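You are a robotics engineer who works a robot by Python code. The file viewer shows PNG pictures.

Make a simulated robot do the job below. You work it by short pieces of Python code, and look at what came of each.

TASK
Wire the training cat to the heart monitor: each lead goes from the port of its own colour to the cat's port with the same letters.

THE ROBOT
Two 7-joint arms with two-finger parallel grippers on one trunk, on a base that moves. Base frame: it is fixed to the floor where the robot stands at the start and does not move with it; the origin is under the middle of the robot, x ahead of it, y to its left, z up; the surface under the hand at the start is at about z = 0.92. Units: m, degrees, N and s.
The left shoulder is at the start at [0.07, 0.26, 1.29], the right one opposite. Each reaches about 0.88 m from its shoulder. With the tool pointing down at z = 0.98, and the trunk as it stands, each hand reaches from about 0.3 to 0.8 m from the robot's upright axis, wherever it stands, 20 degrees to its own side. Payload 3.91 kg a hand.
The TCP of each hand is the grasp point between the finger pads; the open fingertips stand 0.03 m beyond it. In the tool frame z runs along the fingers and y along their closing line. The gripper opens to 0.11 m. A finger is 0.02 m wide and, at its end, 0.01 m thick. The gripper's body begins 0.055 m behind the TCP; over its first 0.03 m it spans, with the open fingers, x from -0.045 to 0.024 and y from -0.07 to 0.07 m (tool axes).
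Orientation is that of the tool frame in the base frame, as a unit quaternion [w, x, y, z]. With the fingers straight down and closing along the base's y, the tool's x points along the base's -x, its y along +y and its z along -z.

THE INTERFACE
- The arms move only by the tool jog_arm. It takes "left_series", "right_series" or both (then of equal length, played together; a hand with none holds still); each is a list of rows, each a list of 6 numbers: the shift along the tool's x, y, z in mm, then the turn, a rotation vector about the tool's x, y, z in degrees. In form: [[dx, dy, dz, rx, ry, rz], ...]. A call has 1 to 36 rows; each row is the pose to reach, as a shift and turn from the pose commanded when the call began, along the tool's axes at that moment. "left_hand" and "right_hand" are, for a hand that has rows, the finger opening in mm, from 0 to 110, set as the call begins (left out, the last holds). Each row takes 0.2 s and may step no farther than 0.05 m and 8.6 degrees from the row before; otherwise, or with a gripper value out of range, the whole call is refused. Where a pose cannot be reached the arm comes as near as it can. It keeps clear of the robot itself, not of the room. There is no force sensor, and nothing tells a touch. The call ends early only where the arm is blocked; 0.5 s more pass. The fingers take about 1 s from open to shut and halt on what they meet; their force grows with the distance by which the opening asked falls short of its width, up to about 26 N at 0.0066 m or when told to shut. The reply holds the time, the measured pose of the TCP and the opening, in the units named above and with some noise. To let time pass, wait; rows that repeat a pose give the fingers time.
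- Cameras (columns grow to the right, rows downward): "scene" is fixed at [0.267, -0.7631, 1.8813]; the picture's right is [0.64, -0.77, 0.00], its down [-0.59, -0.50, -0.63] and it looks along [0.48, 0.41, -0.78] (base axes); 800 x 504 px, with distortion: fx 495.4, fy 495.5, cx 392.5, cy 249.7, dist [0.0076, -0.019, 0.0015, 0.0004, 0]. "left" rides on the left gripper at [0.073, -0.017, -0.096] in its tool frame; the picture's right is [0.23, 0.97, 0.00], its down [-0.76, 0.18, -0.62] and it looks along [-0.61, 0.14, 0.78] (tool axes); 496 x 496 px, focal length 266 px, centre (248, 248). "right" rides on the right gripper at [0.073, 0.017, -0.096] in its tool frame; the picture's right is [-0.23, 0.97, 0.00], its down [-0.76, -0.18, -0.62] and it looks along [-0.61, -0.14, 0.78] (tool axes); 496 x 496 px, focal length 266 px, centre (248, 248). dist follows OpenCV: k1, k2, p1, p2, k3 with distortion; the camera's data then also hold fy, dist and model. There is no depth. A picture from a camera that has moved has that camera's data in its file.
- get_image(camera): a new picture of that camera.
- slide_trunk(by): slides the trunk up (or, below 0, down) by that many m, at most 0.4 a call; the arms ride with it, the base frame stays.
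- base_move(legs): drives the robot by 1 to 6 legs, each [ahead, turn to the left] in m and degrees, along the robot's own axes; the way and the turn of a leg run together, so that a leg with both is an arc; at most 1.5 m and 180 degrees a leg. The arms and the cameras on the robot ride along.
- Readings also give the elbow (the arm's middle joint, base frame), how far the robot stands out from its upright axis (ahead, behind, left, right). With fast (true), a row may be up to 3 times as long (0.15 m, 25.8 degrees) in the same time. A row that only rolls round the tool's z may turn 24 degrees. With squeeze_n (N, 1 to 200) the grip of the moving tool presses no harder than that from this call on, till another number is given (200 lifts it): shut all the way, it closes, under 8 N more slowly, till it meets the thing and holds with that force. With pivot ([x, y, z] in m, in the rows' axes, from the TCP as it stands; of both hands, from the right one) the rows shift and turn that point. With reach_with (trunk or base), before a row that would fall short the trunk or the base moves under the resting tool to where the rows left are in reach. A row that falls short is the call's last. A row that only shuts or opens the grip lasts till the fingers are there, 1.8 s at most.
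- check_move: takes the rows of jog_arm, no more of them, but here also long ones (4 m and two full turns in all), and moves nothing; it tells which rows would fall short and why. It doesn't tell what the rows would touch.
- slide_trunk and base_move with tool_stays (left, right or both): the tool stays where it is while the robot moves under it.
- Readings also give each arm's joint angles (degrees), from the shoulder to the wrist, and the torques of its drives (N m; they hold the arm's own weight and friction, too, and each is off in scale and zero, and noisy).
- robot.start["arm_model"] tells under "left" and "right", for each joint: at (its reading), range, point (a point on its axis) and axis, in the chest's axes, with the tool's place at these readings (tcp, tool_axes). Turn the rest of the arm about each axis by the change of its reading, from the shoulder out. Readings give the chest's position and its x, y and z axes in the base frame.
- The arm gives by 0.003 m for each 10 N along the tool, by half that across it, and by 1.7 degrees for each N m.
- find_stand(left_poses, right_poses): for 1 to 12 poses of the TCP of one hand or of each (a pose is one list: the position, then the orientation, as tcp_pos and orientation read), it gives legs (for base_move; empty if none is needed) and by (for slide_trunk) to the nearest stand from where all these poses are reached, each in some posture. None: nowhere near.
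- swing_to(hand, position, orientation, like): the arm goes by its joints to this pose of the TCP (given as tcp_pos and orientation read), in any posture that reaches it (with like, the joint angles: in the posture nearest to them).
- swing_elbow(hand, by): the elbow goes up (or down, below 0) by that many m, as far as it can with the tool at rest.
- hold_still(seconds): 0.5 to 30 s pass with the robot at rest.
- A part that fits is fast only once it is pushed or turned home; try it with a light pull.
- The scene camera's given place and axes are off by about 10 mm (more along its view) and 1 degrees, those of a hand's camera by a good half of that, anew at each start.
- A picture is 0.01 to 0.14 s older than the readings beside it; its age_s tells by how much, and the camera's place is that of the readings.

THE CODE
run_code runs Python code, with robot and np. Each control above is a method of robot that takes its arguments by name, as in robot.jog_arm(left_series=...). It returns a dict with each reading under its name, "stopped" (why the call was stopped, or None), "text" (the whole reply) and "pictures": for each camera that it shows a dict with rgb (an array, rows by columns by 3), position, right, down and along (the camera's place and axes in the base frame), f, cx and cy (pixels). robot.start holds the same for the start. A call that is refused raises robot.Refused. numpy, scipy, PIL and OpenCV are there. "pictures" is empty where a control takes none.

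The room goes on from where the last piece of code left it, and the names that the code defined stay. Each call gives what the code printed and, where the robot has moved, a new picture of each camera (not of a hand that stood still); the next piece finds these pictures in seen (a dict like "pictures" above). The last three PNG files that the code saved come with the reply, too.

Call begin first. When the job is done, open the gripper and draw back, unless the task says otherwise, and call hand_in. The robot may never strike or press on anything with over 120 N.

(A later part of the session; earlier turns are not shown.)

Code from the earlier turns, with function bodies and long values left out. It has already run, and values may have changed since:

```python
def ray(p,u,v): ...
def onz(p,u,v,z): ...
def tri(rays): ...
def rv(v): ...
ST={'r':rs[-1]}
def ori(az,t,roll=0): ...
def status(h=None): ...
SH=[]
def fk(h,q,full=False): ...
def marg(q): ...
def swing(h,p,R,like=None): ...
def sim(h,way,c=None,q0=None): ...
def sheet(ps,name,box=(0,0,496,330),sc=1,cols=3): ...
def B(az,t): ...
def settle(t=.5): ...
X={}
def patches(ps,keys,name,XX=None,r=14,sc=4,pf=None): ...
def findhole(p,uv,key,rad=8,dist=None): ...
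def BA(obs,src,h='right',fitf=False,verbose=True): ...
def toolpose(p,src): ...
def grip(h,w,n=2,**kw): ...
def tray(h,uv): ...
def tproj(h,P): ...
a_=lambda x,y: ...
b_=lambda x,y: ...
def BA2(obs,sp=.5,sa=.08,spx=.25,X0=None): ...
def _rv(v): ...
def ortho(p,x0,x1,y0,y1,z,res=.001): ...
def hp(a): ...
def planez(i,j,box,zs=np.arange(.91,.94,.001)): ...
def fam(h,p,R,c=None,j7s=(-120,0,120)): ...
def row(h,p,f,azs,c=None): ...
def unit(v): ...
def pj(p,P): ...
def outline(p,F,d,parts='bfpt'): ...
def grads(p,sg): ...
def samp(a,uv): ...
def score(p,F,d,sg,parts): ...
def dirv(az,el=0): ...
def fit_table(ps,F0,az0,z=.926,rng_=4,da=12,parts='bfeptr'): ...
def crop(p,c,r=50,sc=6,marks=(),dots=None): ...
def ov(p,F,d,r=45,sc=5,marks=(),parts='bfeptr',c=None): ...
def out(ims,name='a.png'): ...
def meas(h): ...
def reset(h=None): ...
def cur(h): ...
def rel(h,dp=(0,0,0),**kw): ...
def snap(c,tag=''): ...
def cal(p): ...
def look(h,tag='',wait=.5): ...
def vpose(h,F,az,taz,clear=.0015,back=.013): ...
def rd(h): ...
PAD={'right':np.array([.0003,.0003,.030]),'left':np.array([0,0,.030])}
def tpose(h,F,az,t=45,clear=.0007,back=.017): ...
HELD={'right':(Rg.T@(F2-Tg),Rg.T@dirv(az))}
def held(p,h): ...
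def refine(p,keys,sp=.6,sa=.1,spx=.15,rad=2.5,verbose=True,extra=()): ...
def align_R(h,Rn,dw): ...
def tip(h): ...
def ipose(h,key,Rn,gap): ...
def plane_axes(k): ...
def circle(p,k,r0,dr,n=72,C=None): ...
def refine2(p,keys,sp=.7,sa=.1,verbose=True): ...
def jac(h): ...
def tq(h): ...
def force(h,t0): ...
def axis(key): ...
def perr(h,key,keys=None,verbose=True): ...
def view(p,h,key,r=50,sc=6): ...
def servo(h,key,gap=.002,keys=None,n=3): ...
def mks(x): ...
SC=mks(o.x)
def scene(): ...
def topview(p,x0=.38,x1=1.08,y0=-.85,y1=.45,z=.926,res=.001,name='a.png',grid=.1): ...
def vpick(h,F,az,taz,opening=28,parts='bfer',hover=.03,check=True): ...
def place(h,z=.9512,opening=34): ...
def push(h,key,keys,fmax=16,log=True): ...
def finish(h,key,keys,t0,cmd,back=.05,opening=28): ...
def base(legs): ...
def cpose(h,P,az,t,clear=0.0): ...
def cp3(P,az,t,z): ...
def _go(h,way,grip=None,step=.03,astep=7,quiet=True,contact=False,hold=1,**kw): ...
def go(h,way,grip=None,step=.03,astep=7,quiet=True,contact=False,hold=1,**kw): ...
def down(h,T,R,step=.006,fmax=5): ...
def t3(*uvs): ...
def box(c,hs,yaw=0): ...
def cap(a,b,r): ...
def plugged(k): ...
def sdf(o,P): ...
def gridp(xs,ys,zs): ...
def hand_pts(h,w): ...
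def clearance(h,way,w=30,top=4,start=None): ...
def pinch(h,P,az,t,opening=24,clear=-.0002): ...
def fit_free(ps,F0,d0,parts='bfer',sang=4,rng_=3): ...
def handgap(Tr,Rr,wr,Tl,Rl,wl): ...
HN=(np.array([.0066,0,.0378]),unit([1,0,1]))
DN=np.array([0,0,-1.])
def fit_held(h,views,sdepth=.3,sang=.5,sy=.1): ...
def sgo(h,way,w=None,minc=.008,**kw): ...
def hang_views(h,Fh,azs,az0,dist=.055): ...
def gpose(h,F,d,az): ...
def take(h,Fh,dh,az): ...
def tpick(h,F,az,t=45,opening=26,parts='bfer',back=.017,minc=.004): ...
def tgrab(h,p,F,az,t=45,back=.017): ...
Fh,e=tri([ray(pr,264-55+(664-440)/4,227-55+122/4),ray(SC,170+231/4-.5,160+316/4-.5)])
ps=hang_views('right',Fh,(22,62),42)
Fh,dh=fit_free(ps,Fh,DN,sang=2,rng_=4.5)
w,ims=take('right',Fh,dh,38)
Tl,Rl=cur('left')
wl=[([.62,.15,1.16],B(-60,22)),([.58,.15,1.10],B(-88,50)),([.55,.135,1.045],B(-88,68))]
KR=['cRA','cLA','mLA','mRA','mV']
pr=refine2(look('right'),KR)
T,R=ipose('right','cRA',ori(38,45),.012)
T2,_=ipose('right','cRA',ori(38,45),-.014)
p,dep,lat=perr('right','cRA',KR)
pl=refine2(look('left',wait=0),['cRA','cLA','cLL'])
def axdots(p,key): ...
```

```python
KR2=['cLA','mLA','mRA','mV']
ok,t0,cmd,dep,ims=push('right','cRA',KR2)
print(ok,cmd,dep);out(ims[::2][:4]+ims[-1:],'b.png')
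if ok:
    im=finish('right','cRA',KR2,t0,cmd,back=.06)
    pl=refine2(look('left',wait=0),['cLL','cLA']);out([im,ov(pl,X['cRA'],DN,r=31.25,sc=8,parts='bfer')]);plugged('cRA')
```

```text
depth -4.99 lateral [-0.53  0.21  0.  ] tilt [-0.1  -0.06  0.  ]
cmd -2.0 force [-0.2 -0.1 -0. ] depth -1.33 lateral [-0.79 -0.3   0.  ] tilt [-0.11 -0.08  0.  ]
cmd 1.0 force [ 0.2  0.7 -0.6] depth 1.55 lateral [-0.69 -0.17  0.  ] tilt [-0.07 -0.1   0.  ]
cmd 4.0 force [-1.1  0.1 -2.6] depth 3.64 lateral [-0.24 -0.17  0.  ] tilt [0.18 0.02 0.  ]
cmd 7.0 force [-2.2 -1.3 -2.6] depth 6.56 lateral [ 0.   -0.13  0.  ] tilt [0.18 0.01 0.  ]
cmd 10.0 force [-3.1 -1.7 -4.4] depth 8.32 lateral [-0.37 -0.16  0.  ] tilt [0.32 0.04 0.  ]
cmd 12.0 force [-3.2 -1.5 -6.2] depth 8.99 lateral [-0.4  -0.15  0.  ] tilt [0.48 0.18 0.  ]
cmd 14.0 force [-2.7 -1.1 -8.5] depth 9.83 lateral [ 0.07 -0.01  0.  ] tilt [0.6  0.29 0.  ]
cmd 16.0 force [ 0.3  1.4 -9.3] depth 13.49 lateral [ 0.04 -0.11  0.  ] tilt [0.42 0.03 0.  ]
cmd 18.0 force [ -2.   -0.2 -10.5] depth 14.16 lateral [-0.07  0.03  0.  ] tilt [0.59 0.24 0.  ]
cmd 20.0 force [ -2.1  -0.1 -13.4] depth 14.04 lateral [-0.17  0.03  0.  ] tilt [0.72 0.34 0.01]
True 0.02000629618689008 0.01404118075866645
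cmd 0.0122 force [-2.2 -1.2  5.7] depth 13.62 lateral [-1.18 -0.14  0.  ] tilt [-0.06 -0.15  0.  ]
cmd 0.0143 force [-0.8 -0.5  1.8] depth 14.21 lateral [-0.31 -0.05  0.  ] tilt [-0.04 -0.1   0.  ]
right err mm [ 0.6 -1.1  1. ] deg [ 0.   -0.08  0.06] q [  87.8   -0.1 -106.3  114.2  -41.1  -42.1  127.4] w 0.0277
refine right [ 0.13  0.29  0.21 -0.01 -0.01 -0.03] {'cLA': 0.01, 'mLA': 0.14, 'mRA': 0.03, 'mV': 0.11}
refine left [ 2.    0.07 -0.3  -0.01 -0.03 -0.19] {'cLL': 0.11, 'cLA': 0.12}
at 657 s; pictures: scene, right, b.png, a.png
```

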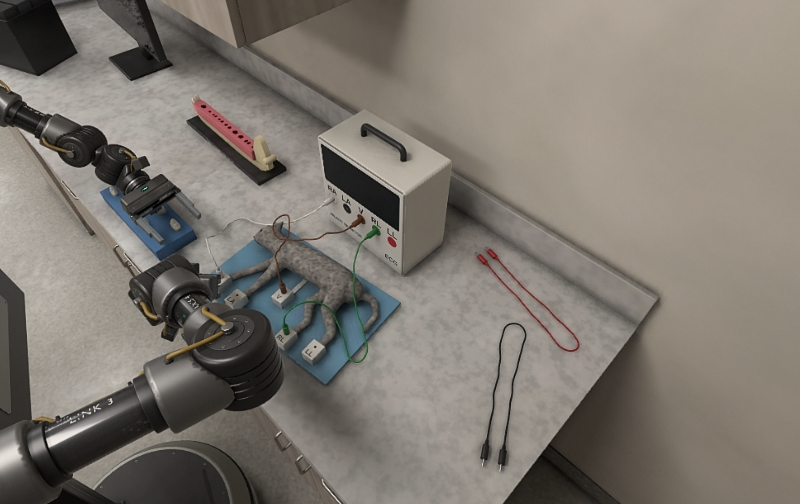

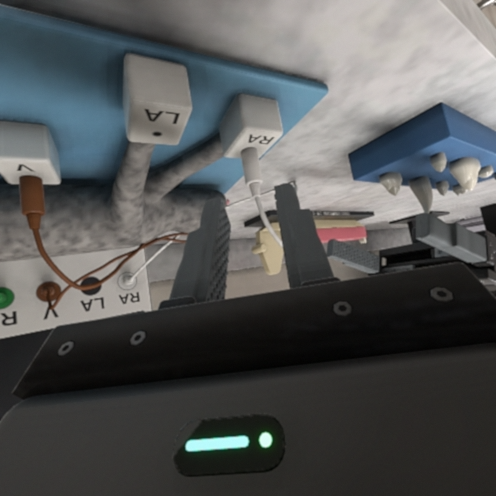

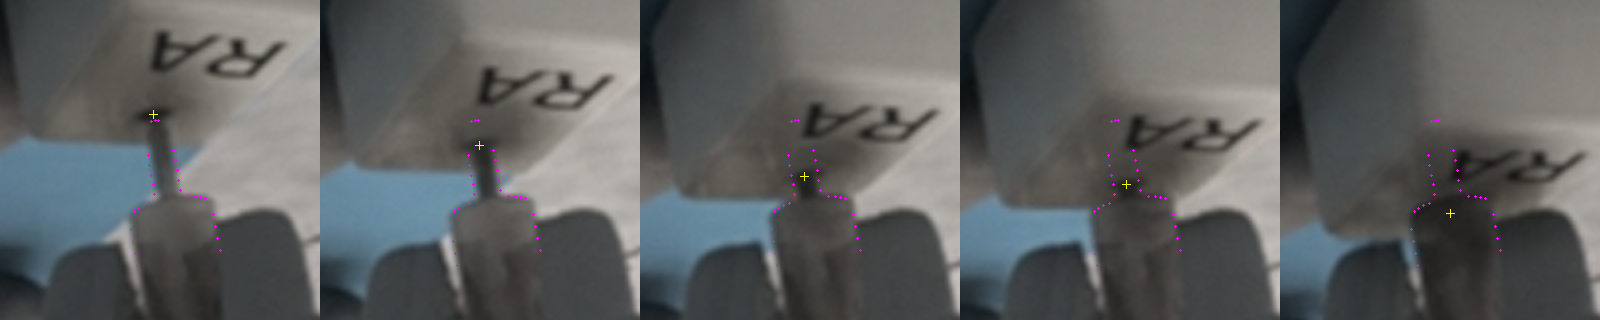

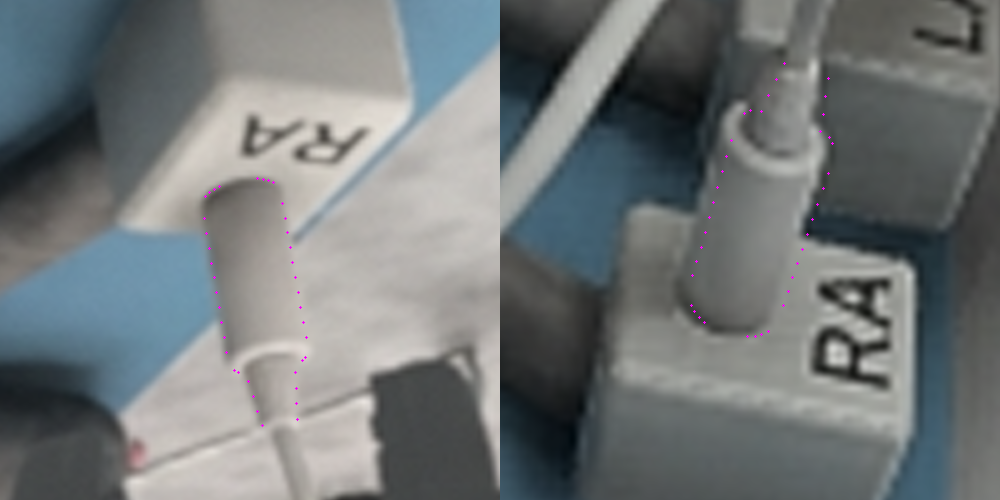

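```python
T,R=cur('right')
sgo('right',[(T+[-.02,-.02,.06],R),([.46,-.20,1.16],ori(45,40)),([.46,-.36,1.17],B(30,38)@rv([0,0,120])),([.44,-.46,1.17],B(20,35)@rv([0,0,55])),([.42,-.50,1.17],B(10,25))],step=.025)
sgo('left',[([.56,.17,1.12],B(-85,55)),([.58,.17,1.20],B(-60,25))],step=.025,grip=60)
def C_(x,y,hd,z=1.30): return (np.array([x,y,z]),_rv([0,0,hd]))
def best(h,P,R,c):
    q=fam(h,np.array(P)-R[:,2]*.022,R,c,j7s=(-120,0,120));return '-' if q is None else '%d(%d)'%(marg(q),q[6])
for c in[(.07,-.2,20,1.3),(.07,-.3,20,1.3),(.07,-.3,20,1.2),(.06,-.4,20,1.2),(.07,-.3,35,1.2)]:
    cc=C_(*c);print(c,'black direct',best('right',[.62,-.70,.926],B(-156,45),cc),'vert',best('right',[.62,-.70,.926],B(-156,0),cc),'mLA',best('right',[.83,-.127,1.025],B(-4,45),cc),'mLL',best('right',[.82,-.276,1.025],B(-4,45),cc),
      'cLA',[best('right',[.539,-.079,.976],ori(a,45),cc) for a in(30,50)],'cLL',[best('right',[.561,-.304,.976],ori(a,45),cc) for a in(45,75)],'redloop',best('right',[.93,-.70,.926],B(-10,50),cc),'redstrand',best('right',[.975,-.52,.926],B(30,58),cc))
```

```text
clear mm: finger-pcRA 47, finger-cLA 56, finger-cRA 61, finger-flegs 62 | q [ 121.   55. -112.  121.  -63.    3.  -55.]
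clear mm: body-tray 72, finger-tray 81, wrist-tray 87, body-counter 117 | q [116.  76. -88. 135. -81.  14. -64.]
(0.07, -0.2, 20, 1.3) black direct - vert 12(88) mLA 17(-2) mLL 19(-3) cLA ['8(-133)', '15(156)'] cLL ['1(95)', '12(72)'] redloop 49(-70) redstrand 31(-90)
(0.07, -0.3, 20, 1.3) black direct - vert 13(108) mLA 21(-47) mLL 17(1) cLA ['6(-152)', '19(151)'] cLL ['5(131)', '13(84)'] redloop 57(-68) redstrand 45(-90)
(0.07, -0.3, 20, 1.2) black direct - vert 1(111) mLA 13(-8) mLL 15(5) cLA ['7(-149)', '1(171)'] cLL ['-', '6(104)'] redloop 50(-63) redstrand 57(-93)
(0.06, -0.4, 20, 1.2) black direct - vert 7(129) mLA 3(-110) mLL 14(-1) cLA ['1(-166)', '16(155)'] cLL ['-', '15(112)'] redloop 44(-52) redstrand 57(-91)
(0.07, -0.3, 35, 1.2) black direct - vert 28(112) mLA 11(12) mLL 10(17) cLA ['12(-127)', '10(-161)'] cLL ['-', '-'] redloop 54(-61) redstrand 55(-87)
at 667 s; pictures: scene, right, left
```

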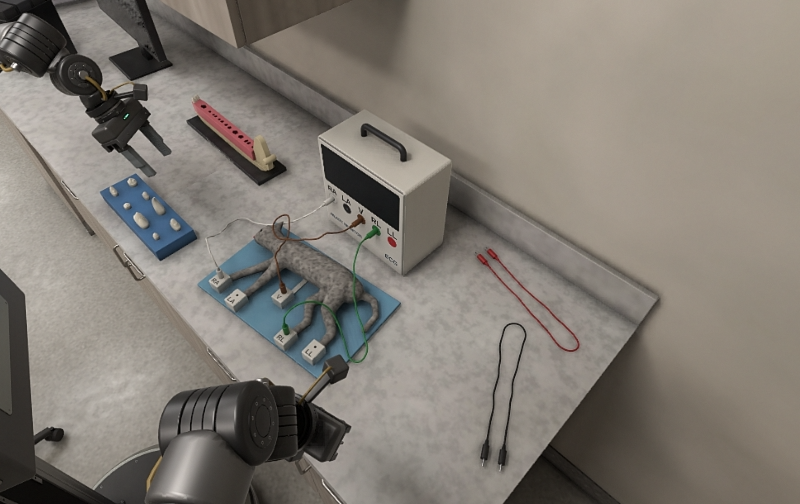

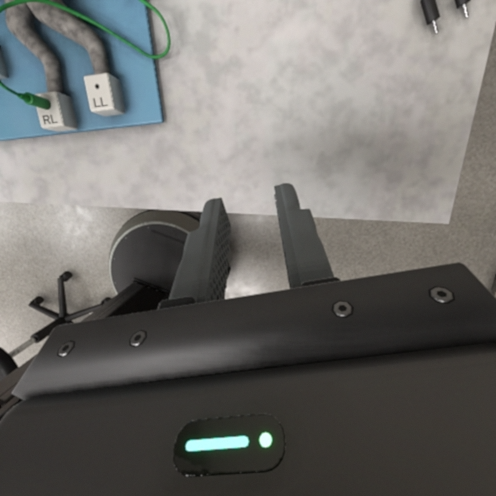

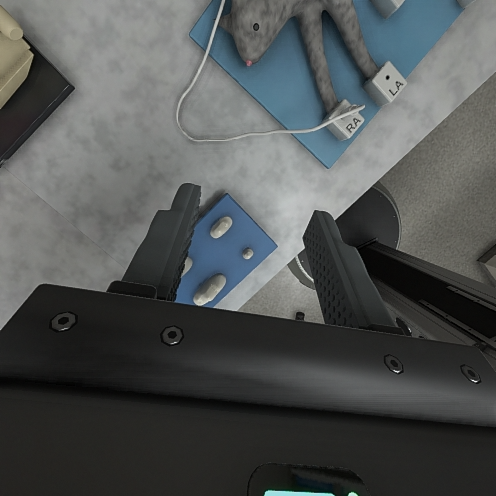

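```python
q=cal(SH[21]);print('stool hub',onz(q,427,207,.08),'legs',[onz(q,*uv,.03).round(2) for uv in[(370,205),(415,160),(467,168),(390,255)]],'seat',onz(q,470,265,.5))
status()
def rf(P):
    x,y,hd=ST['r']['robot x, y, heading'];return _rv([0,0,-hd])@(np.array(P)-[x,y,0])
pts={k:rf(ST['r'][k]) for k in('left_elbow','right_elbow','left_tcp_pos','right_tcp_pos')};print(pts)
for x,y,hd in[(.056,-.021,0),(-.094,-.021,0),(-.094,-.021,-50),(.057,-.2,-50),(.057,-.2,-20),(.057,-.2,10)]:
    print((x,y,hd),{k:(_rv([0,0,hd])@v+[x,y,0]).round(2) for k,v in pts.items()})
```

```text
stool hub [-0.2783  0.6616  0.08  ] legs [array([-0.02,  0.65,  0.03]), array([-0.19,  0.44,  0.03]), array([-0.44,  0.5 ,  0.03]), array([-0.19,  1.  ,  0.03])] seat [-0.2127  0.652   0.5   ]
left [0.5806 0.1704 1.2012] z [ 0.212 -0.369 -0.905] x [ 0.459 -0.78   0.425] w 0.0599 q [124.0, 75.7, -97.6, 134.8, -78.3, 13.9, -63.6] el [0.4473, 0.4859, 1.3748]
right [ 0.4201 -0.501   1.1703] z [ 0.415  0.073 -0.907] x [0.893 0.155 0.421] w 0.0277 q [119.5, 55.2, -110.2, 120.9, -64.3, 2.6, -55.2] el [0.1096, -0.6434, 1.4218]
{'left_elbow': array([0.1697, 0.6175, 1.3748]), 'right_elbow': array([ 0.2858, -0.5555,  1.4218]), 'left_tcp_pos': array([0.4127, 0.3761, 1.2012]), 'right_tcp_pos': array([ 0.519 , -0.3059,  1.1703])}
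(0.056, -0.021, 0) {'left_elbow': array([0.23, 0.6 , 1.37]), 'right_elbow': array([ 0.34, -0.58,  1.42]), 'left_tcp_pos': array([0.47, 0.36, 1.2 ]), 'right_tcp_pos': array([ 0.58, -0.33,  1.17])}
(-0.094, -0.021, 0) {'left_elbow': array([0.08, 0.6 , 1.37]), 'right_elbow': array([ 0.19, -0.58,  1.42]), 'left_tcp_pos': array([0.32, 0.36, 1.2 ]), 'right_tcp_pos': array([ 0.43, -0.33,  1.17])}
(-0.094, -0.021, -50) {'left_elbow': array([0.49, 0.25, 1.37]), 'right_elbow': array([-0.34, -0.6 ,  1.42]), 'left_tcp_pos': array([ 0.46, -0.1 ,  1.2 ]), 'right_tcp_pos': array([ 0.01, -0.62,  1.17])}
(0.057, -0.2, -50) {'left_elbow': array([0.64, 0.07, 1.37]), 'right_elbow': array([-0.18, -0.78,  1.42]), 'left_tcp_pos': array([ 0.61, -0.27,  1.2 ]), 'right_tcp_pos': array([ 0.16, -0.79,  1.17])}
(0.057, -0.2, -20) {'left_elbow': array([0.43, 0.32, 1.37]), 'right_elbow': array([ 0.14, -0.82,  1.42]), 'left_tcp_pos': array([0.57, 0.01, 1.2 ]), 'right_tcp_pos': array([ 0.44, -0.67,  1.17])}
(0.057, -0.2, 10) {'left_elbow': array([0.12, 0.44, 1.37]), 'right_elbow': array([ 0.43, -0.7 ,  1.42]), 'left_tcp_pos': array([0.4 , 0.24, 1.2 ]), 'right_tcp_pos': array([ 0.62, -0.41,  1.17])}
at 667 s; pictures: none, as the robot has not moved
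```

```python
base([[0,22.3],[-.2,0],[0,-42],[.27,0],[0,52]])
p=look('right')
for k in ['cLL']:
    u0=pj(p,X[k])[0];print(k,u0.round(1),(findhole(p,u0,k,rad=6)[0]-u0).round(1))
sgo('right',[([.63,-.62,1.08],B(-20,8))],grip=80);p=look('right');topview(p,.54,.74,-.82,-.58,res=.0003,name='a.png',grid=.02)
```

```text
None [0.053, -0.2041, 9.5] [0.565, 0.284, 0.688, 0.629]
left [0.3979 0.2358 1.2007] z [ 0.371 -0.2   -0.907] x [ 0.799 -0.429  0.421] w 0.0599 q [123.7, 75.6, -97.3, 134.9, -78.7, 14.0, -63.7] el [0.1251, 0.4388, 1.3742]
right [ 0.6152 -0.4172  1.1696] z [ 0.314  0.283 -0.906] x [0.676 0.603 0.423] w 0.0277 q [119.2, 55.2, -109.8, 120.9, -64.5, 2.4, -55.2] el [0.4239, -0.703, 1.4162]
cLL [167.1 193. ] [-0.2 -0.7]
clear mm: finger-hlegs 185, finger-cLL 188, finger-tail 194, finger-mat 196 | q [ 118.   62. -126.   99.  -74.    4.  -25.]
at 680 s; pictures: scene, right, left, a.png
```

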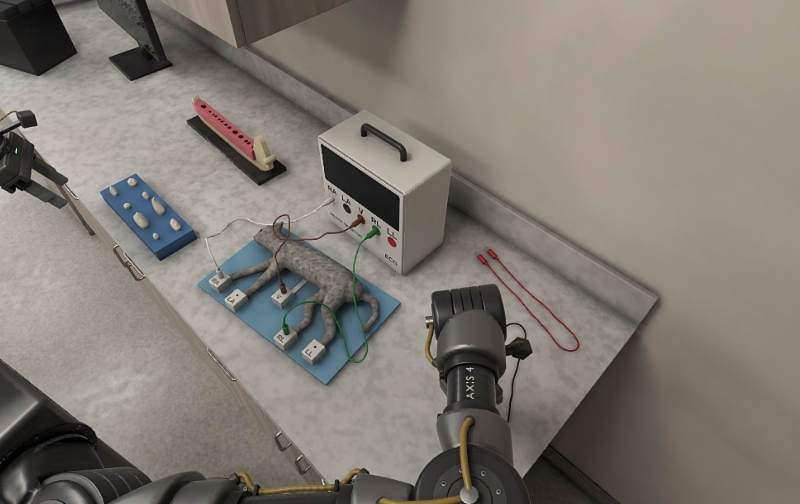

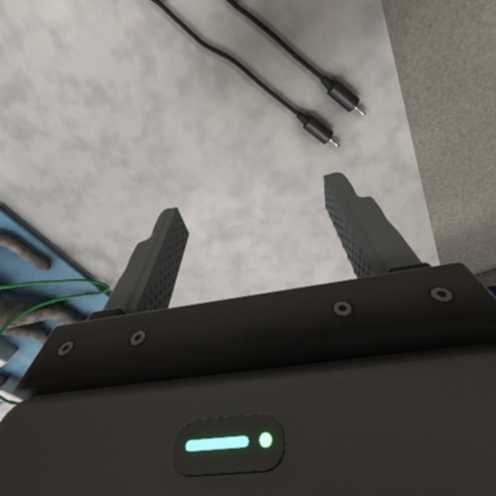

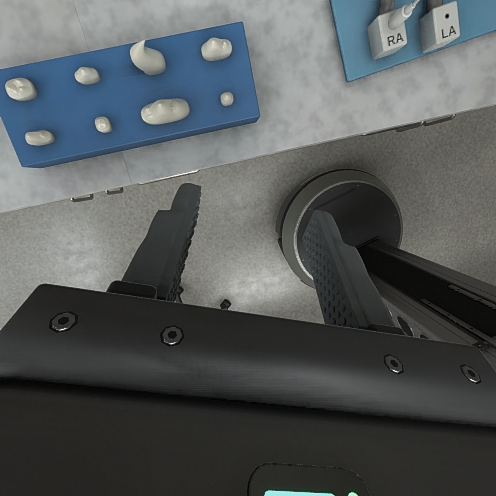

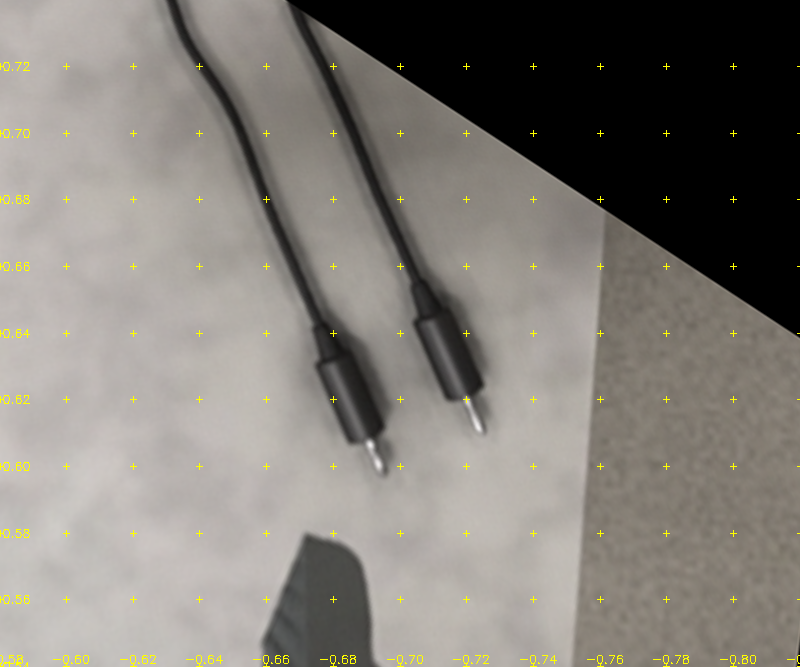

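```python
print('cat LA left');row('left',[.539,-.079,.976],lambda a:ori(a,45),[-45,-30,-20,-10,0])
print('handover left');row('left',[.56,-.17,1.13],lambda a:ori(a,45),[-60,-45,-30,-15])
print('pinch right');row('right',[.585,-.19,1.21],lambda a:B(a,0),[-40,0]);row('right',[.70,-.62,1.28],lambda a:B(a,0),[0]);row('right',[.70,-.62,1.28],lambda a:B(a,25),[0])
HELD['left']=HN
for az in(-30,-20,-10):
    T,R=ipose('left','cLA',ori(az,45),-.014);P=T+hand_pts('left',12)['body']@R.T
    print(az,[(k,round(sdf(cap(X[k],X[k]+[0,0,.08],.005),P).min()*1000)) for k in('cRA','cV')])
HELD.pop('left')
```

```text
cat LA left
   az -45 (array([ 71.,  35., -94., 120., -36., -35.,  95.]), 24, array([0.43, 0.25, 1.2 ]))
   az -30 (array([ 73.,  30., -97., 123., -43., -52., 117.]), 21, array([0.45, 0.22, 1.21]))
   az -20 (array([  79.,   22., -103.,  124.,  -56.,  -59.,  145.]), 20, array([0.48, 0.17, 1.23]))
   az -10 (array([  99.,    0., -130.,  123.,  -58.,  -57., -170.]), 2, array([0.5 , 0.03, 1.35]))
   az 0 (array([ 100.,  -10., -131.,  121.,  -73.,  -52., -143.]), 11, array([ 0.49, -0.03,  1.35]))
handover left
   az -60 (array([ 98.,  22., -96., 115., -43., -13., 111.]), 29, array([0.48, 0.17, 1.36]))
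   az -45 (array([102.,  17., -99., 120., -48., -26., 133.]), 24, array([0.49, 0.14, 1.38]))
   az -30 (array([ 108.,    8., -103.,  122.,  -58.,  -34.,  161.]), 11, array([0.49, 0.08, 1.42]))
   az -15 (array([ 123.,   -7., -119.,  122.,  -55.,  -31., -168.]), 4, array([ 0.44, -0.02,  1.5 ]))
pinch right
   az -40 (array([ 131.,    5., -122.,   92.,  -61.,   40.,   46.]), 23, array([ 0.42, -0.47,  1.55]))
   az 0 (array([ 131.,    5., -122.,   92.,  -61.,   40.,    6.]), 23, array([ 0.42, -0.47,  1.55]))
   az 0 None
   az 0 (array([ 144.,   55., -129.,   90.,  -77.,   13.,  -51.]), 7, array([ 0.28, -0.76,  1.49]))
-30 [('cRA', 14), ('cV', 126)]
-20 [('cRA', 21), ('cV', 120)]
-10 [('cRA', 29), ('cV', 111)]
at 680 s; pictures: none, as the robot has not moved
```

```python
im,w=pinch('right',[.7155,-.6795],24,10,opening=20)
assert w>.001
def cr3(P,az,t,z): return cpose('right',P,az,t,clear=z)
sgo('right',[cr3([.7155,-.675],24,10,.05),cr3([.71,-.66],24,15,.15)],step=.012);s1=scene()
sgo('right',[cr3([.70,-.64],20,22,.30)],step=.015);s2=scene();print(ST['r']['right_gripper_width'])
out([im,crop(s1,np.array([490,410]),110,2),crop(s2,np.array([490,410]),110,2)])
```

```text
clear mm: body-counter 77, wrist-counter 106, cam-counter 132, cam-wall 205 | q [  90.   54. -117.   60.  -56.   14.  -94.]
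pinch width 0.0025
clear mm: body-counter 87, wrist-counter 116, cam-counter 142, cam-wall 205 | q [ 111.   61. -117.   75.  -69.   12.  -89.]
clear mm: cam-wall 226, body-counter 234, wrist-counter 265, body-wall 267 | q [ 135.   60. -124.   83.  -76.   17.  -79.]
0.0025
at 696 s; pictures: scene, right, a.png
```

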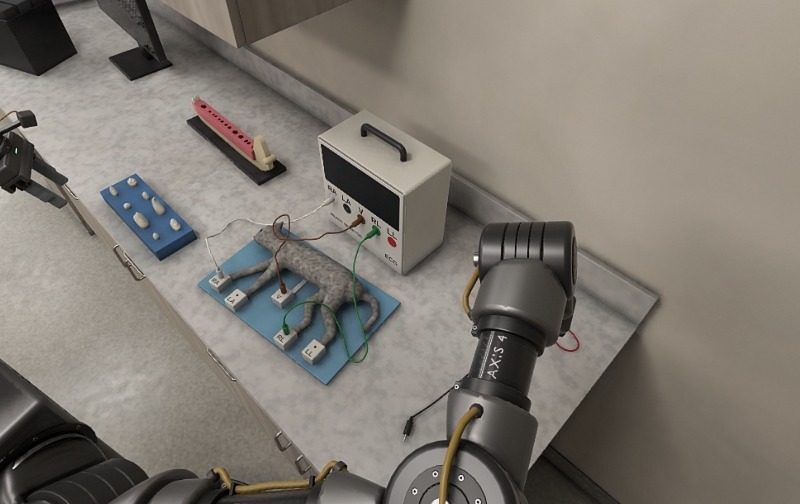

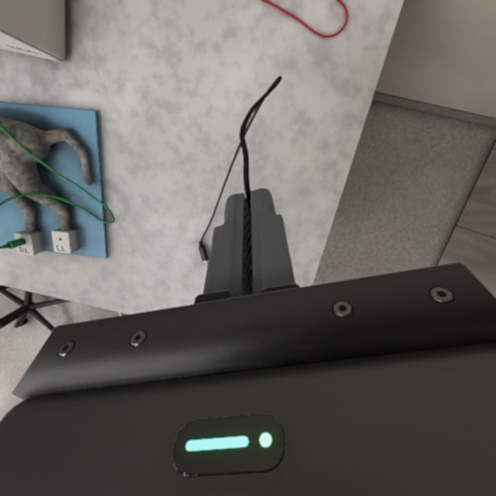

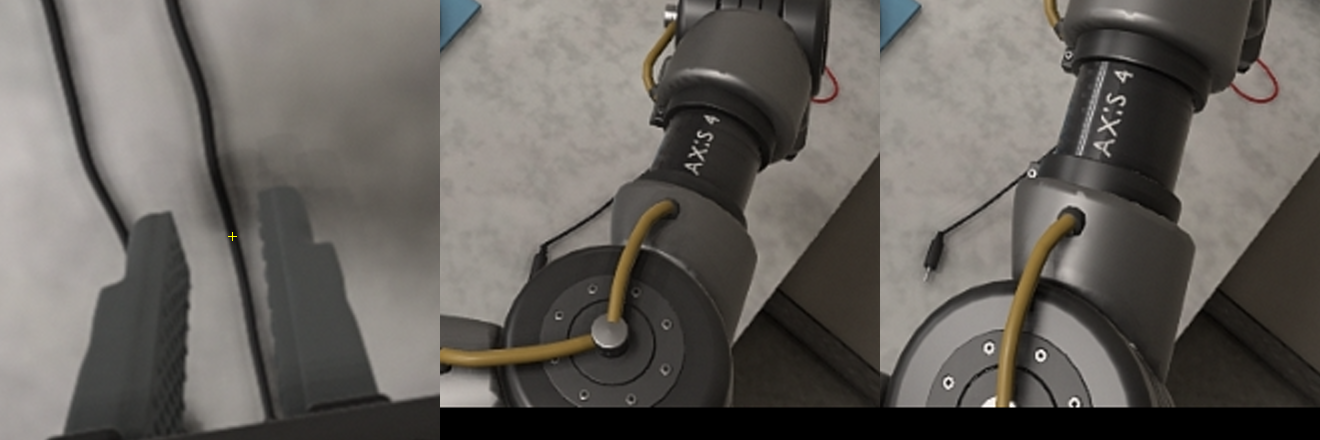

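```python
sgo('right',[cr3([.66,-.48],5,18,.31),cr3([.61,-.32],-20,8,.30),cr3([.585,-.20],-45,0,.28)],step=.015,quiet=False);print(ST['r']['right_gripper_width'])
Pp=cur('right')[0]+cur('right')[1]@(PAD['right']+[-.0097,0,0]);Fh=np.array([*(Pp-dirv(-45)*.03)[:2],Pp[2]-.085]);print(Fh)
T,R=gpose('left',Fh,DN,-48)
wl=[([.46,.16,1.19],B(-45,35)@rv([0,0,-55])),([.49,.08,1.18],B(-55,42)@rv([0,0,-120])),([.49,.0,1.17],ori(-55,45)),(T-dirv(-48)*.09,R)]
print(sim('left',wl),handgap(*cur('right'),2,*wl[-1],70));sgo('left',wl,grip=70,quiet=False);settle(2);pl=look('left')
out([ov(pl,Fh,DN,r=55,sc=5)]);print(np.round(pj(pl,Fh-DN*.008)[0]))
```

```text
clear mm: wrist-upper 150, body-upper 172, arm-upper 179, finger-monitor 198 | q [ 130.    8. -121.   93.  -63.   38.   48.]
right err mm [-1.   0.2 -0.2] deg [ 0.21 -0.12  0.12] q [ 126.6    9.  -114.5   91.7  -70.7   35.4   45.3] w 0.0025
0.0025
[ 0.5631 -0.1786  1.1148]
(array([ 105.,   29., -101.,  135.,  -46.,  -27.,  132.]), 8, np.float64(0.0)) [(128, 'body', 'body'), (132, 'finger', 'finger'), (147, 'finger', 'body')]
clear mm: finger-pcRA 127, finger-flegs 156, finger-pcV 157, finger-cLA 161 | q [ 105.   29. -101.  135.  -46.  -27.  132.]
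left err mm [ 0.6  2.5 -0.2] deg [-0.17  0.16 -0.15] q [101.7  29.5 -98.5 134.9 -48.4 -26.8 131. ] w 0.0697
[235. 232.]
at 714 s; pictures: scene, right, left, a.png
```

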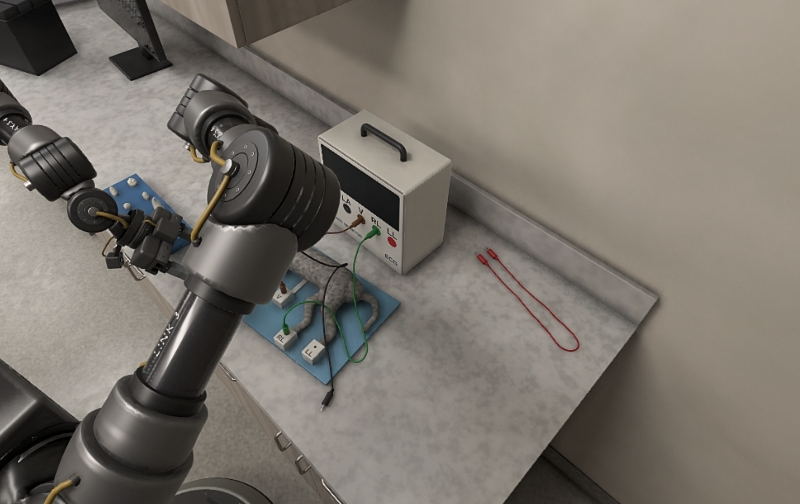

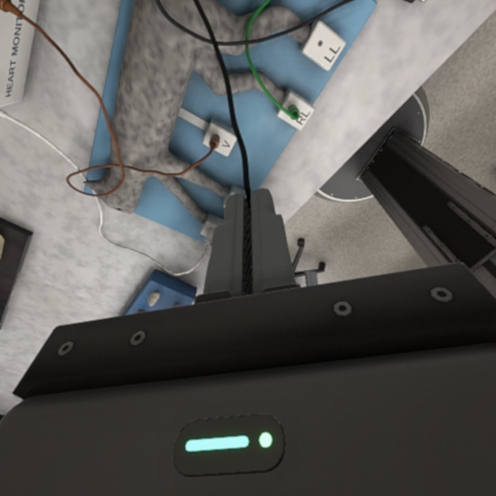

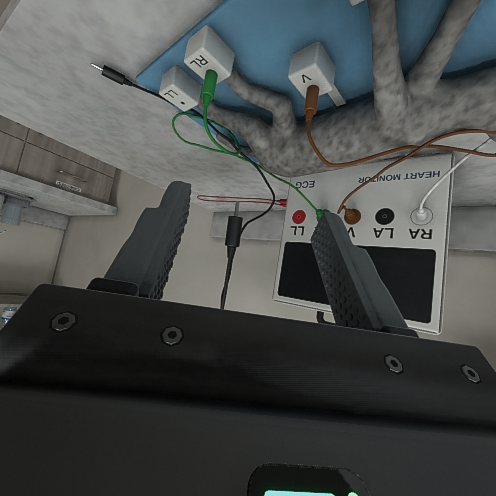

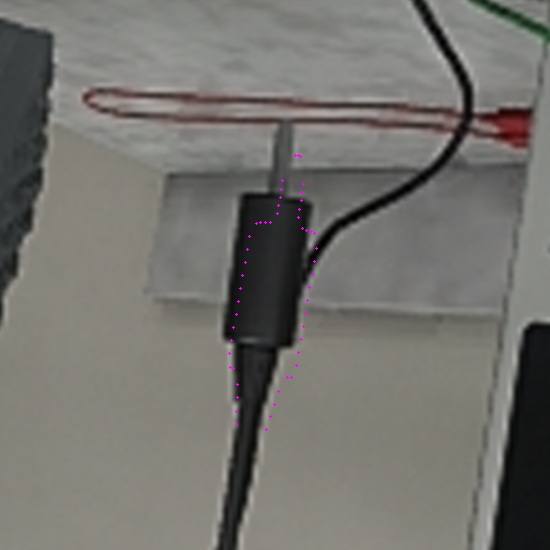

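```python
o_,r_=ray(pl,235-55+276/5,232-55+198/5);Fh=o_+r_*((Fh-o_)@r_);print(Fh)
ps=hang_views('left',Fh,(-34,-75),-52)
Fh,dh=fit_free(ps+[pl],Fh,DN,sang=2,rng_=6);print(Fh,dh)
out([ov(q,Fh,dh,r=50,sc=5) for q in ps])
T,R=gpose('left',Fh,dh,-48);print(handgap(*cur('right'),2,T,R,34))
```

```text
[ 0.5604 -0.1795  1.1095]
[(98, 'body', 'body'), (107, 'finger', 'finger'), (111, 'finger', 'body')]
clear mm: finger-pcV 132, finger-pcRA 133, finger-pcRL 134, finger-flegs 149 | q [ 109.   12. -106.  134.  -57.  -38.  163.]
[(82, 'body', 'body'), (99, 'finger', 'finger'), (101, 'finger', 'body')]
clear mm: finger-pcV 119, cam-pcRA 135, finger-pcRL 137, finger-pcRA 139 | q [ 97.  31. -97. 113. -39.   4.  91.]
[ 0.5666 -0.182   1.1085] [-0.037   0.0129 -0.9992]
[(48, 'finger', 'body'), (54, 'body', 'body'), (62, 'finger', 'finger')]
at 721 s; pictures: scene, left, a.png
```

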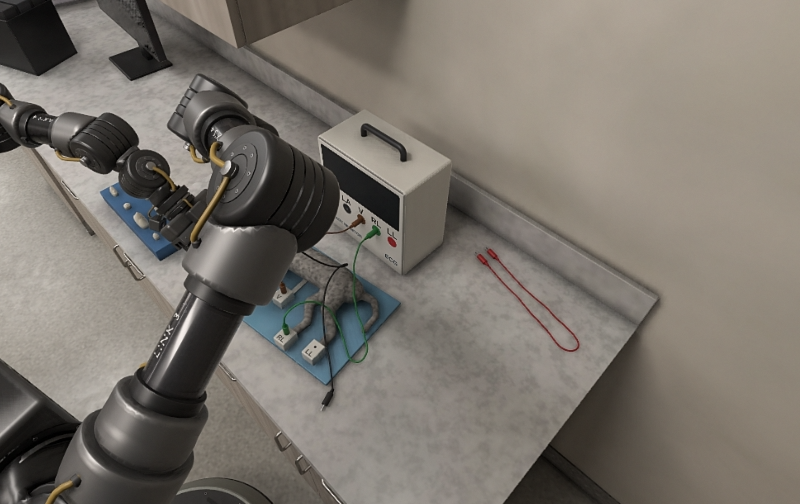

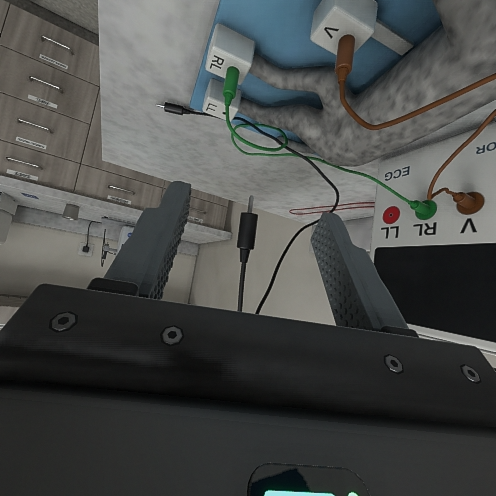

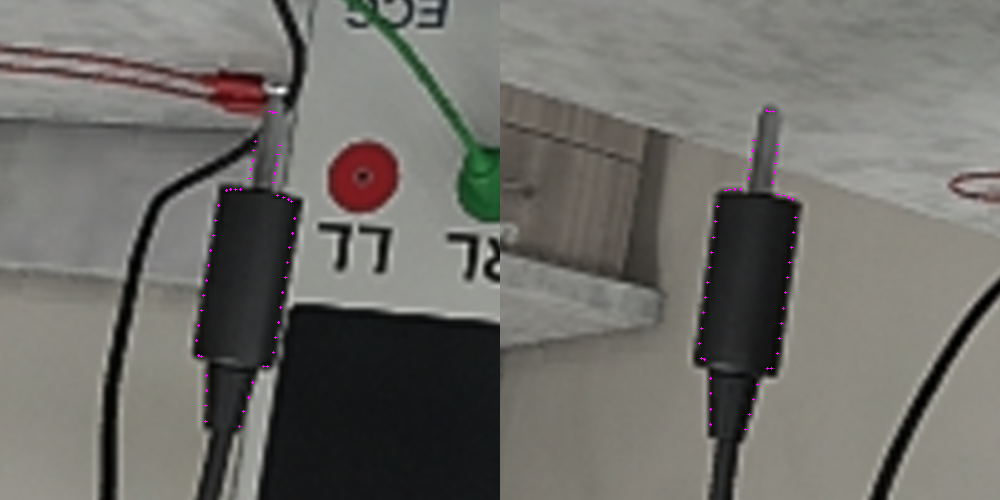

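```python
qs=[look('left',wait=w_) for w_ in(.5,.7,3)]
c=np.round(pj(qs[0],Fh-dh*.008)[0])
out([ov(q,Fh,dh,r=40,sc=5,c=c) for q in [ps[1]]+qs]);print([(q['T'],q['age_s']) for q in [ps[1]]+qs])
```

```text
[(array([ 0.5415, -0.1083,  1.1434]), 0.039), (array([ 0.5415, -0.1083,  1.1433]), 0.042), (array([ 0.5415, -0.1083,  1.1433]), 0.025), (array([ 0.5415, -0.1083,  1.1433]), 0.023)]
at 727 s; pictures: scene, a.png
```

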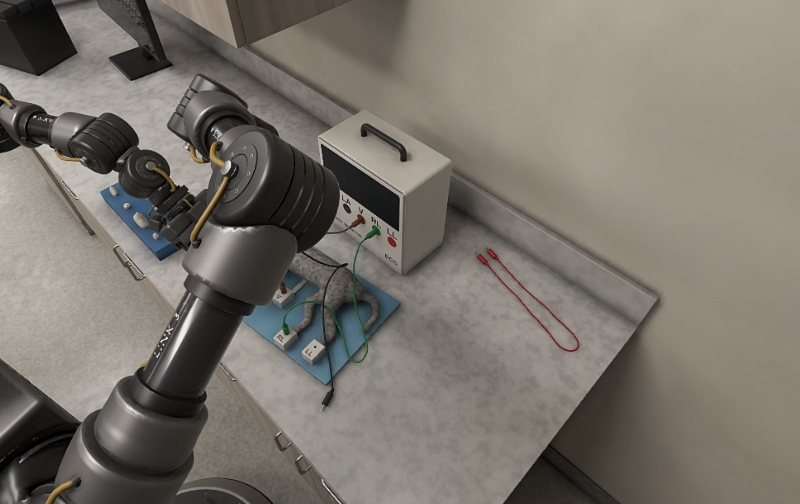

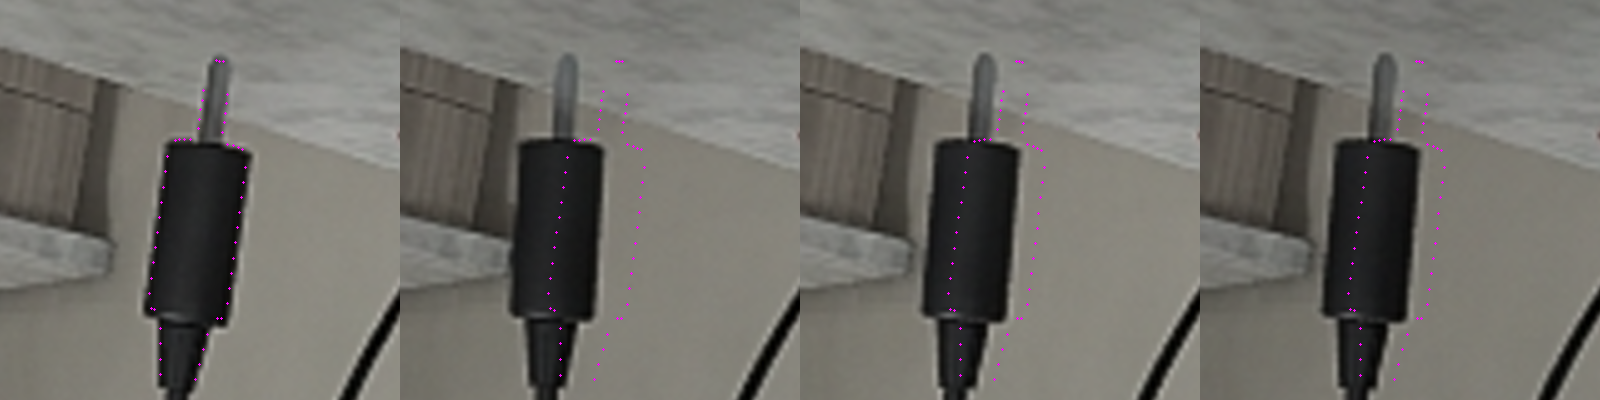

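```python
def hang_views(h,Fh,azs,az0,dist=.055,wait=5):
    o='left' if h=='right' else 'right';ps=[]
    for az in azs:
        T,R=gpose(h,Fh,DN,az);T=T-dirv(az)*dist
        way=[(gpose(h,Fh,DN,az0)[0]-dirv(az0)*(dist+.005),ori(az0,45)),(T,R)]
        g=handgap(T,R,70,*cur(o),2) if h=='right' else handgap(*cur(o),2,T,R,70);print(g)
        if g[0][0]<12:raise RuntimeError('hands too near')
        sgo(h,way,grip=70,step=.012,astep=4);ps.append(look(h,wait=wait))
    return ps
ps=[qs[-1]]+hang_views('left',Fh,(-36,),-52)
Fh,dh=fit_free(ps,np.array([.5604,-.1795,1.1095]),DN,sang=2,rng_=4.5);print(Fh,dh)
out([ov(q,Fh,dh,r=40,sc=5) for q in ps])
```

```text
[(96, 'body', 'body'), (104, 'finger', 'finger'), (105, 'finger', 'body')]
clear mm: finger-pcV 121, finger-pcRL 131, finger-pcRA 140, cam-pcRA 141 | q [ 107.   14. -103.  132.  -57.  -36.  157.]
[ 0.5598 -0.177   1.1106] [-0.1026  0.0546 -0.9932]
at 735 s; pictures: scene, left, a.png
```

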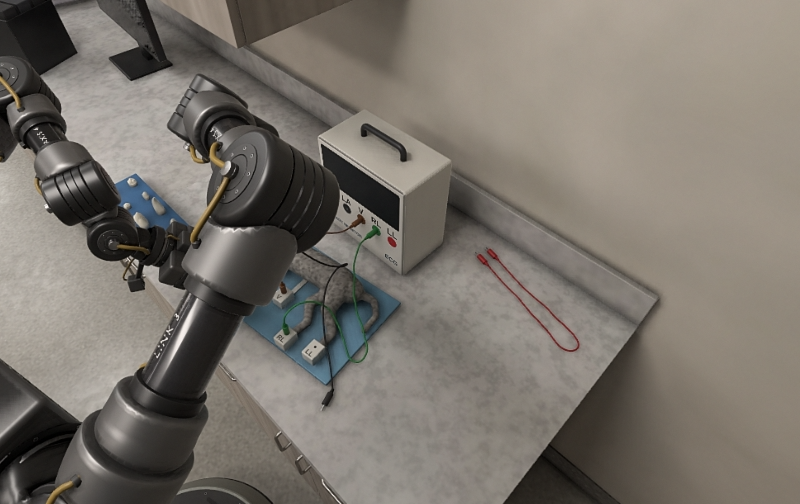

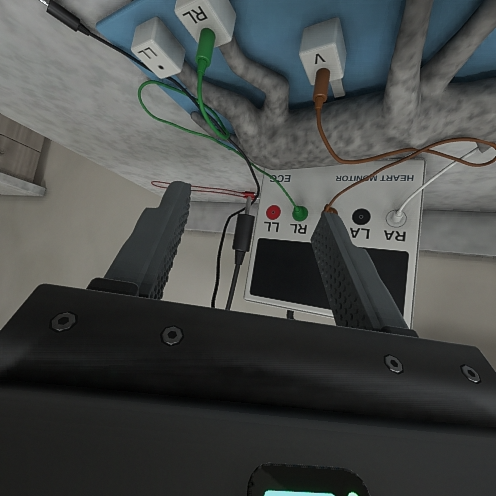

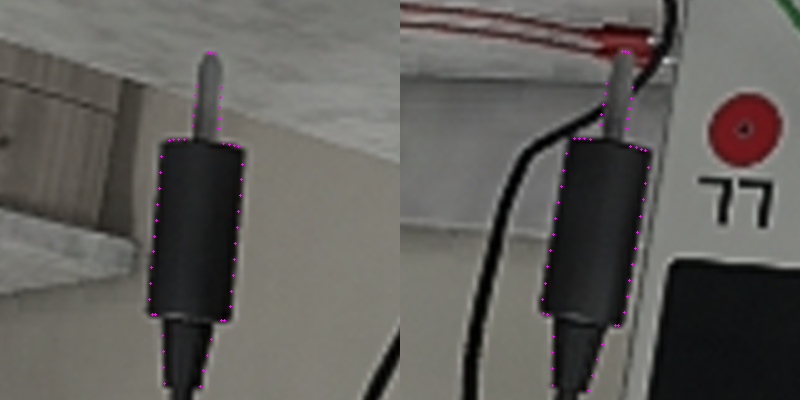

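```python
def take(h,Fh,dh,az):
    T,R=gpose(h,Fh,dh,az)
    sgo(h,[(T-dirv(az)*.045,R),(T-dirv(az)*.015,R),(T,R)],grip=34,step=.008,astep=4)
    p=look(h,wait=4);ims=[ov(p,Fh,dh,r=50,sc=4)]
    HELD[h]=(p['R'].T@(Fh-p['T']),p['R'].T@dh)
    grip(h,17,5);w=grip(h,0,6);print('width',w);p=look(h);HELD[h]=fit_held(h,[(p,p,'fpt')]);ims.append(ov(p,*held(p,h),r=50,sc=4));print(HELD[h]);return w,ims
T,R=gpose('left',Fh,dh,-48);print(handgap(*cur('right'),2,T,R,34))
w,ims=take('left',Fh,dh,-48)
assert .010<w<.013
grip('right',30,4);Tr,Rr=cur('right')
sgo('right',[(Tr+[0,0,.04],Rr),(Tr+[0,-.10,.04],B(-10,5))],step=.015)
T,R=ipose('left','cLA',ori(-30,45),.10)
sgo('left',[(T+[0,-.03,.03],R),(T,R)],step=.015)
wr=[([.56,-.30,1.22],B(40,25)),([.53,-.25,1.15],B(75,55)),([.52,-.215,1.11],B(78,72))]
print(sim('right',wr),[handgap(*w_,90,*cur('left'),12)[0] for w_ in wr]);clearance('right',wr,90);out(ims)
```

```text
[(49, 'body', 'body'), (49, 'finger', 'body'), (64, 'finger', 'finger')]
clear mm: finger-pcV 111, finger-pcRL 119, finger-pcRA 145, finger-flegs 148 | q [ 104.   15. -100.  116.  -49.  -15.  132.]
width 0.0112
held fit [ 0.08 -0.21  0.34  0.17]
(array([ 0.0078, -0.0002,  0.0375]), array([0.7058, 0.    , 0.7085]))
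clear mm: wrist-upper 148, body-upper 157, arm-upper 179, finger-pcRL 206 | q [ 140.   19. -126.  104.  -63.   36.    9.]
clear mm: finger-pcRA 87, finger-flegs 112, finger-cLA 118, finger-pcV 119 | q [ 103.   24. -109.  133.  -51.  -40.  149.]
(array([  75.,   54., -100.,  130.,   -3.,  -12., -108.]), 8, np.float64(0.0)) [(136, 'finger', 'body'), (89, 'finger', 'body'), (74, 'finger', 'body')]
clear mm: body-pcRL 94, finger-pcRL 95, finger-pcV 104, body-hlegs 116 | q [  76.   54. -101.  130.   -3.  -12. -108.]
at 752 s; pictures: scene, right, left, a.png
```

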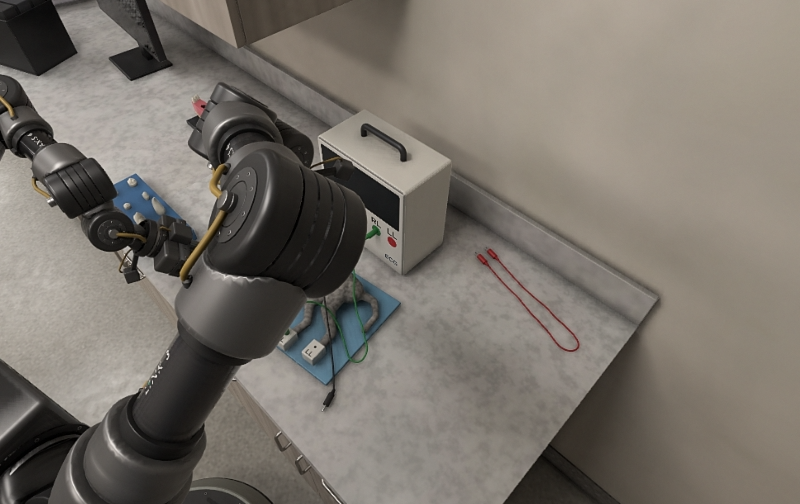

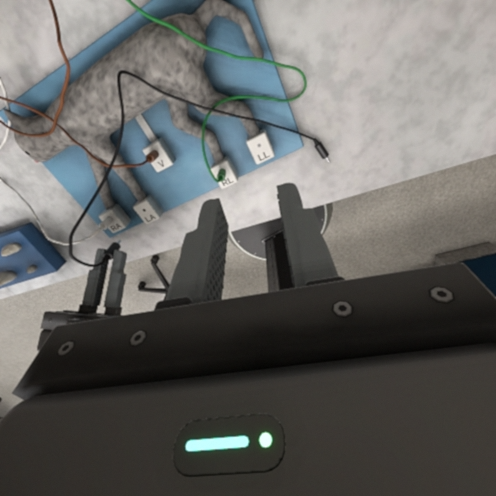

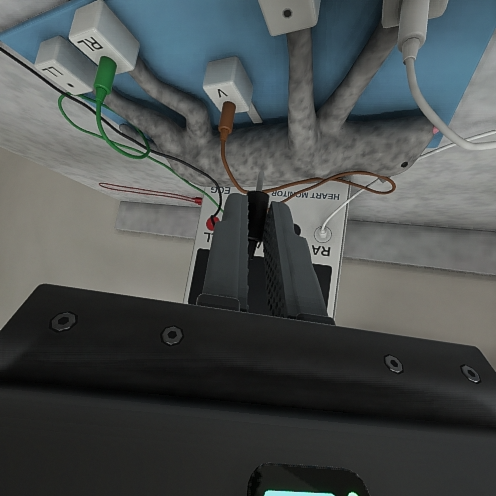

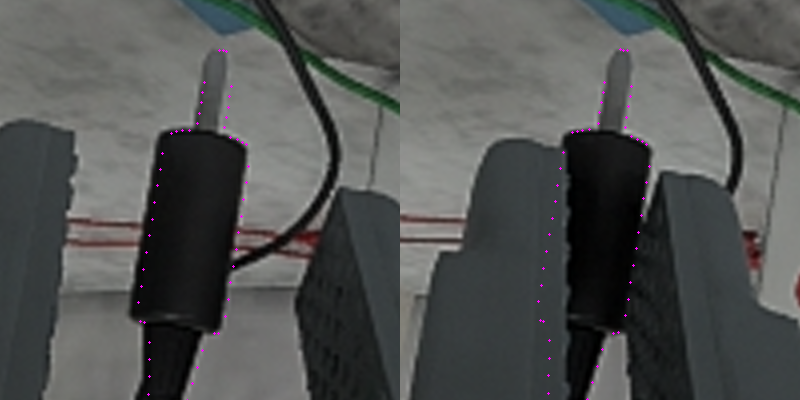

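```python
print(cur('left')); print(cur('right'))
s=scene(); pl=look('left',wait=0); pr=look('right',wait=0)
from PIL import Image
Image.fromarray(s['rgb']).resize((1600,1008),Image.LANCZOS).save('s.png')
Image.fromarray(np.hstack([pl['rgb'],pr['rgb']])).resize((1984,992),Image.LANCZOS).save('h.png')
```

```text
(array([ 0.5214, -0.068 ,  1.1042]), array([[-0.6126,  0.5011,  0.6112],
       [ 0.354 ,  0.8654, -0.3547],
       [-0.7067, -0.0009, -0.7075]]))
(array([ 0.5912, -0.3062,  1.2696]), array([[ 0.9809, -0.1743,  0.0865],
       [-0.1735, -0.9847, -0.0166],
       [ 0.0881,  0.0013, -0.9961]]))
at 752 s; pictures: s.png, h.png
```

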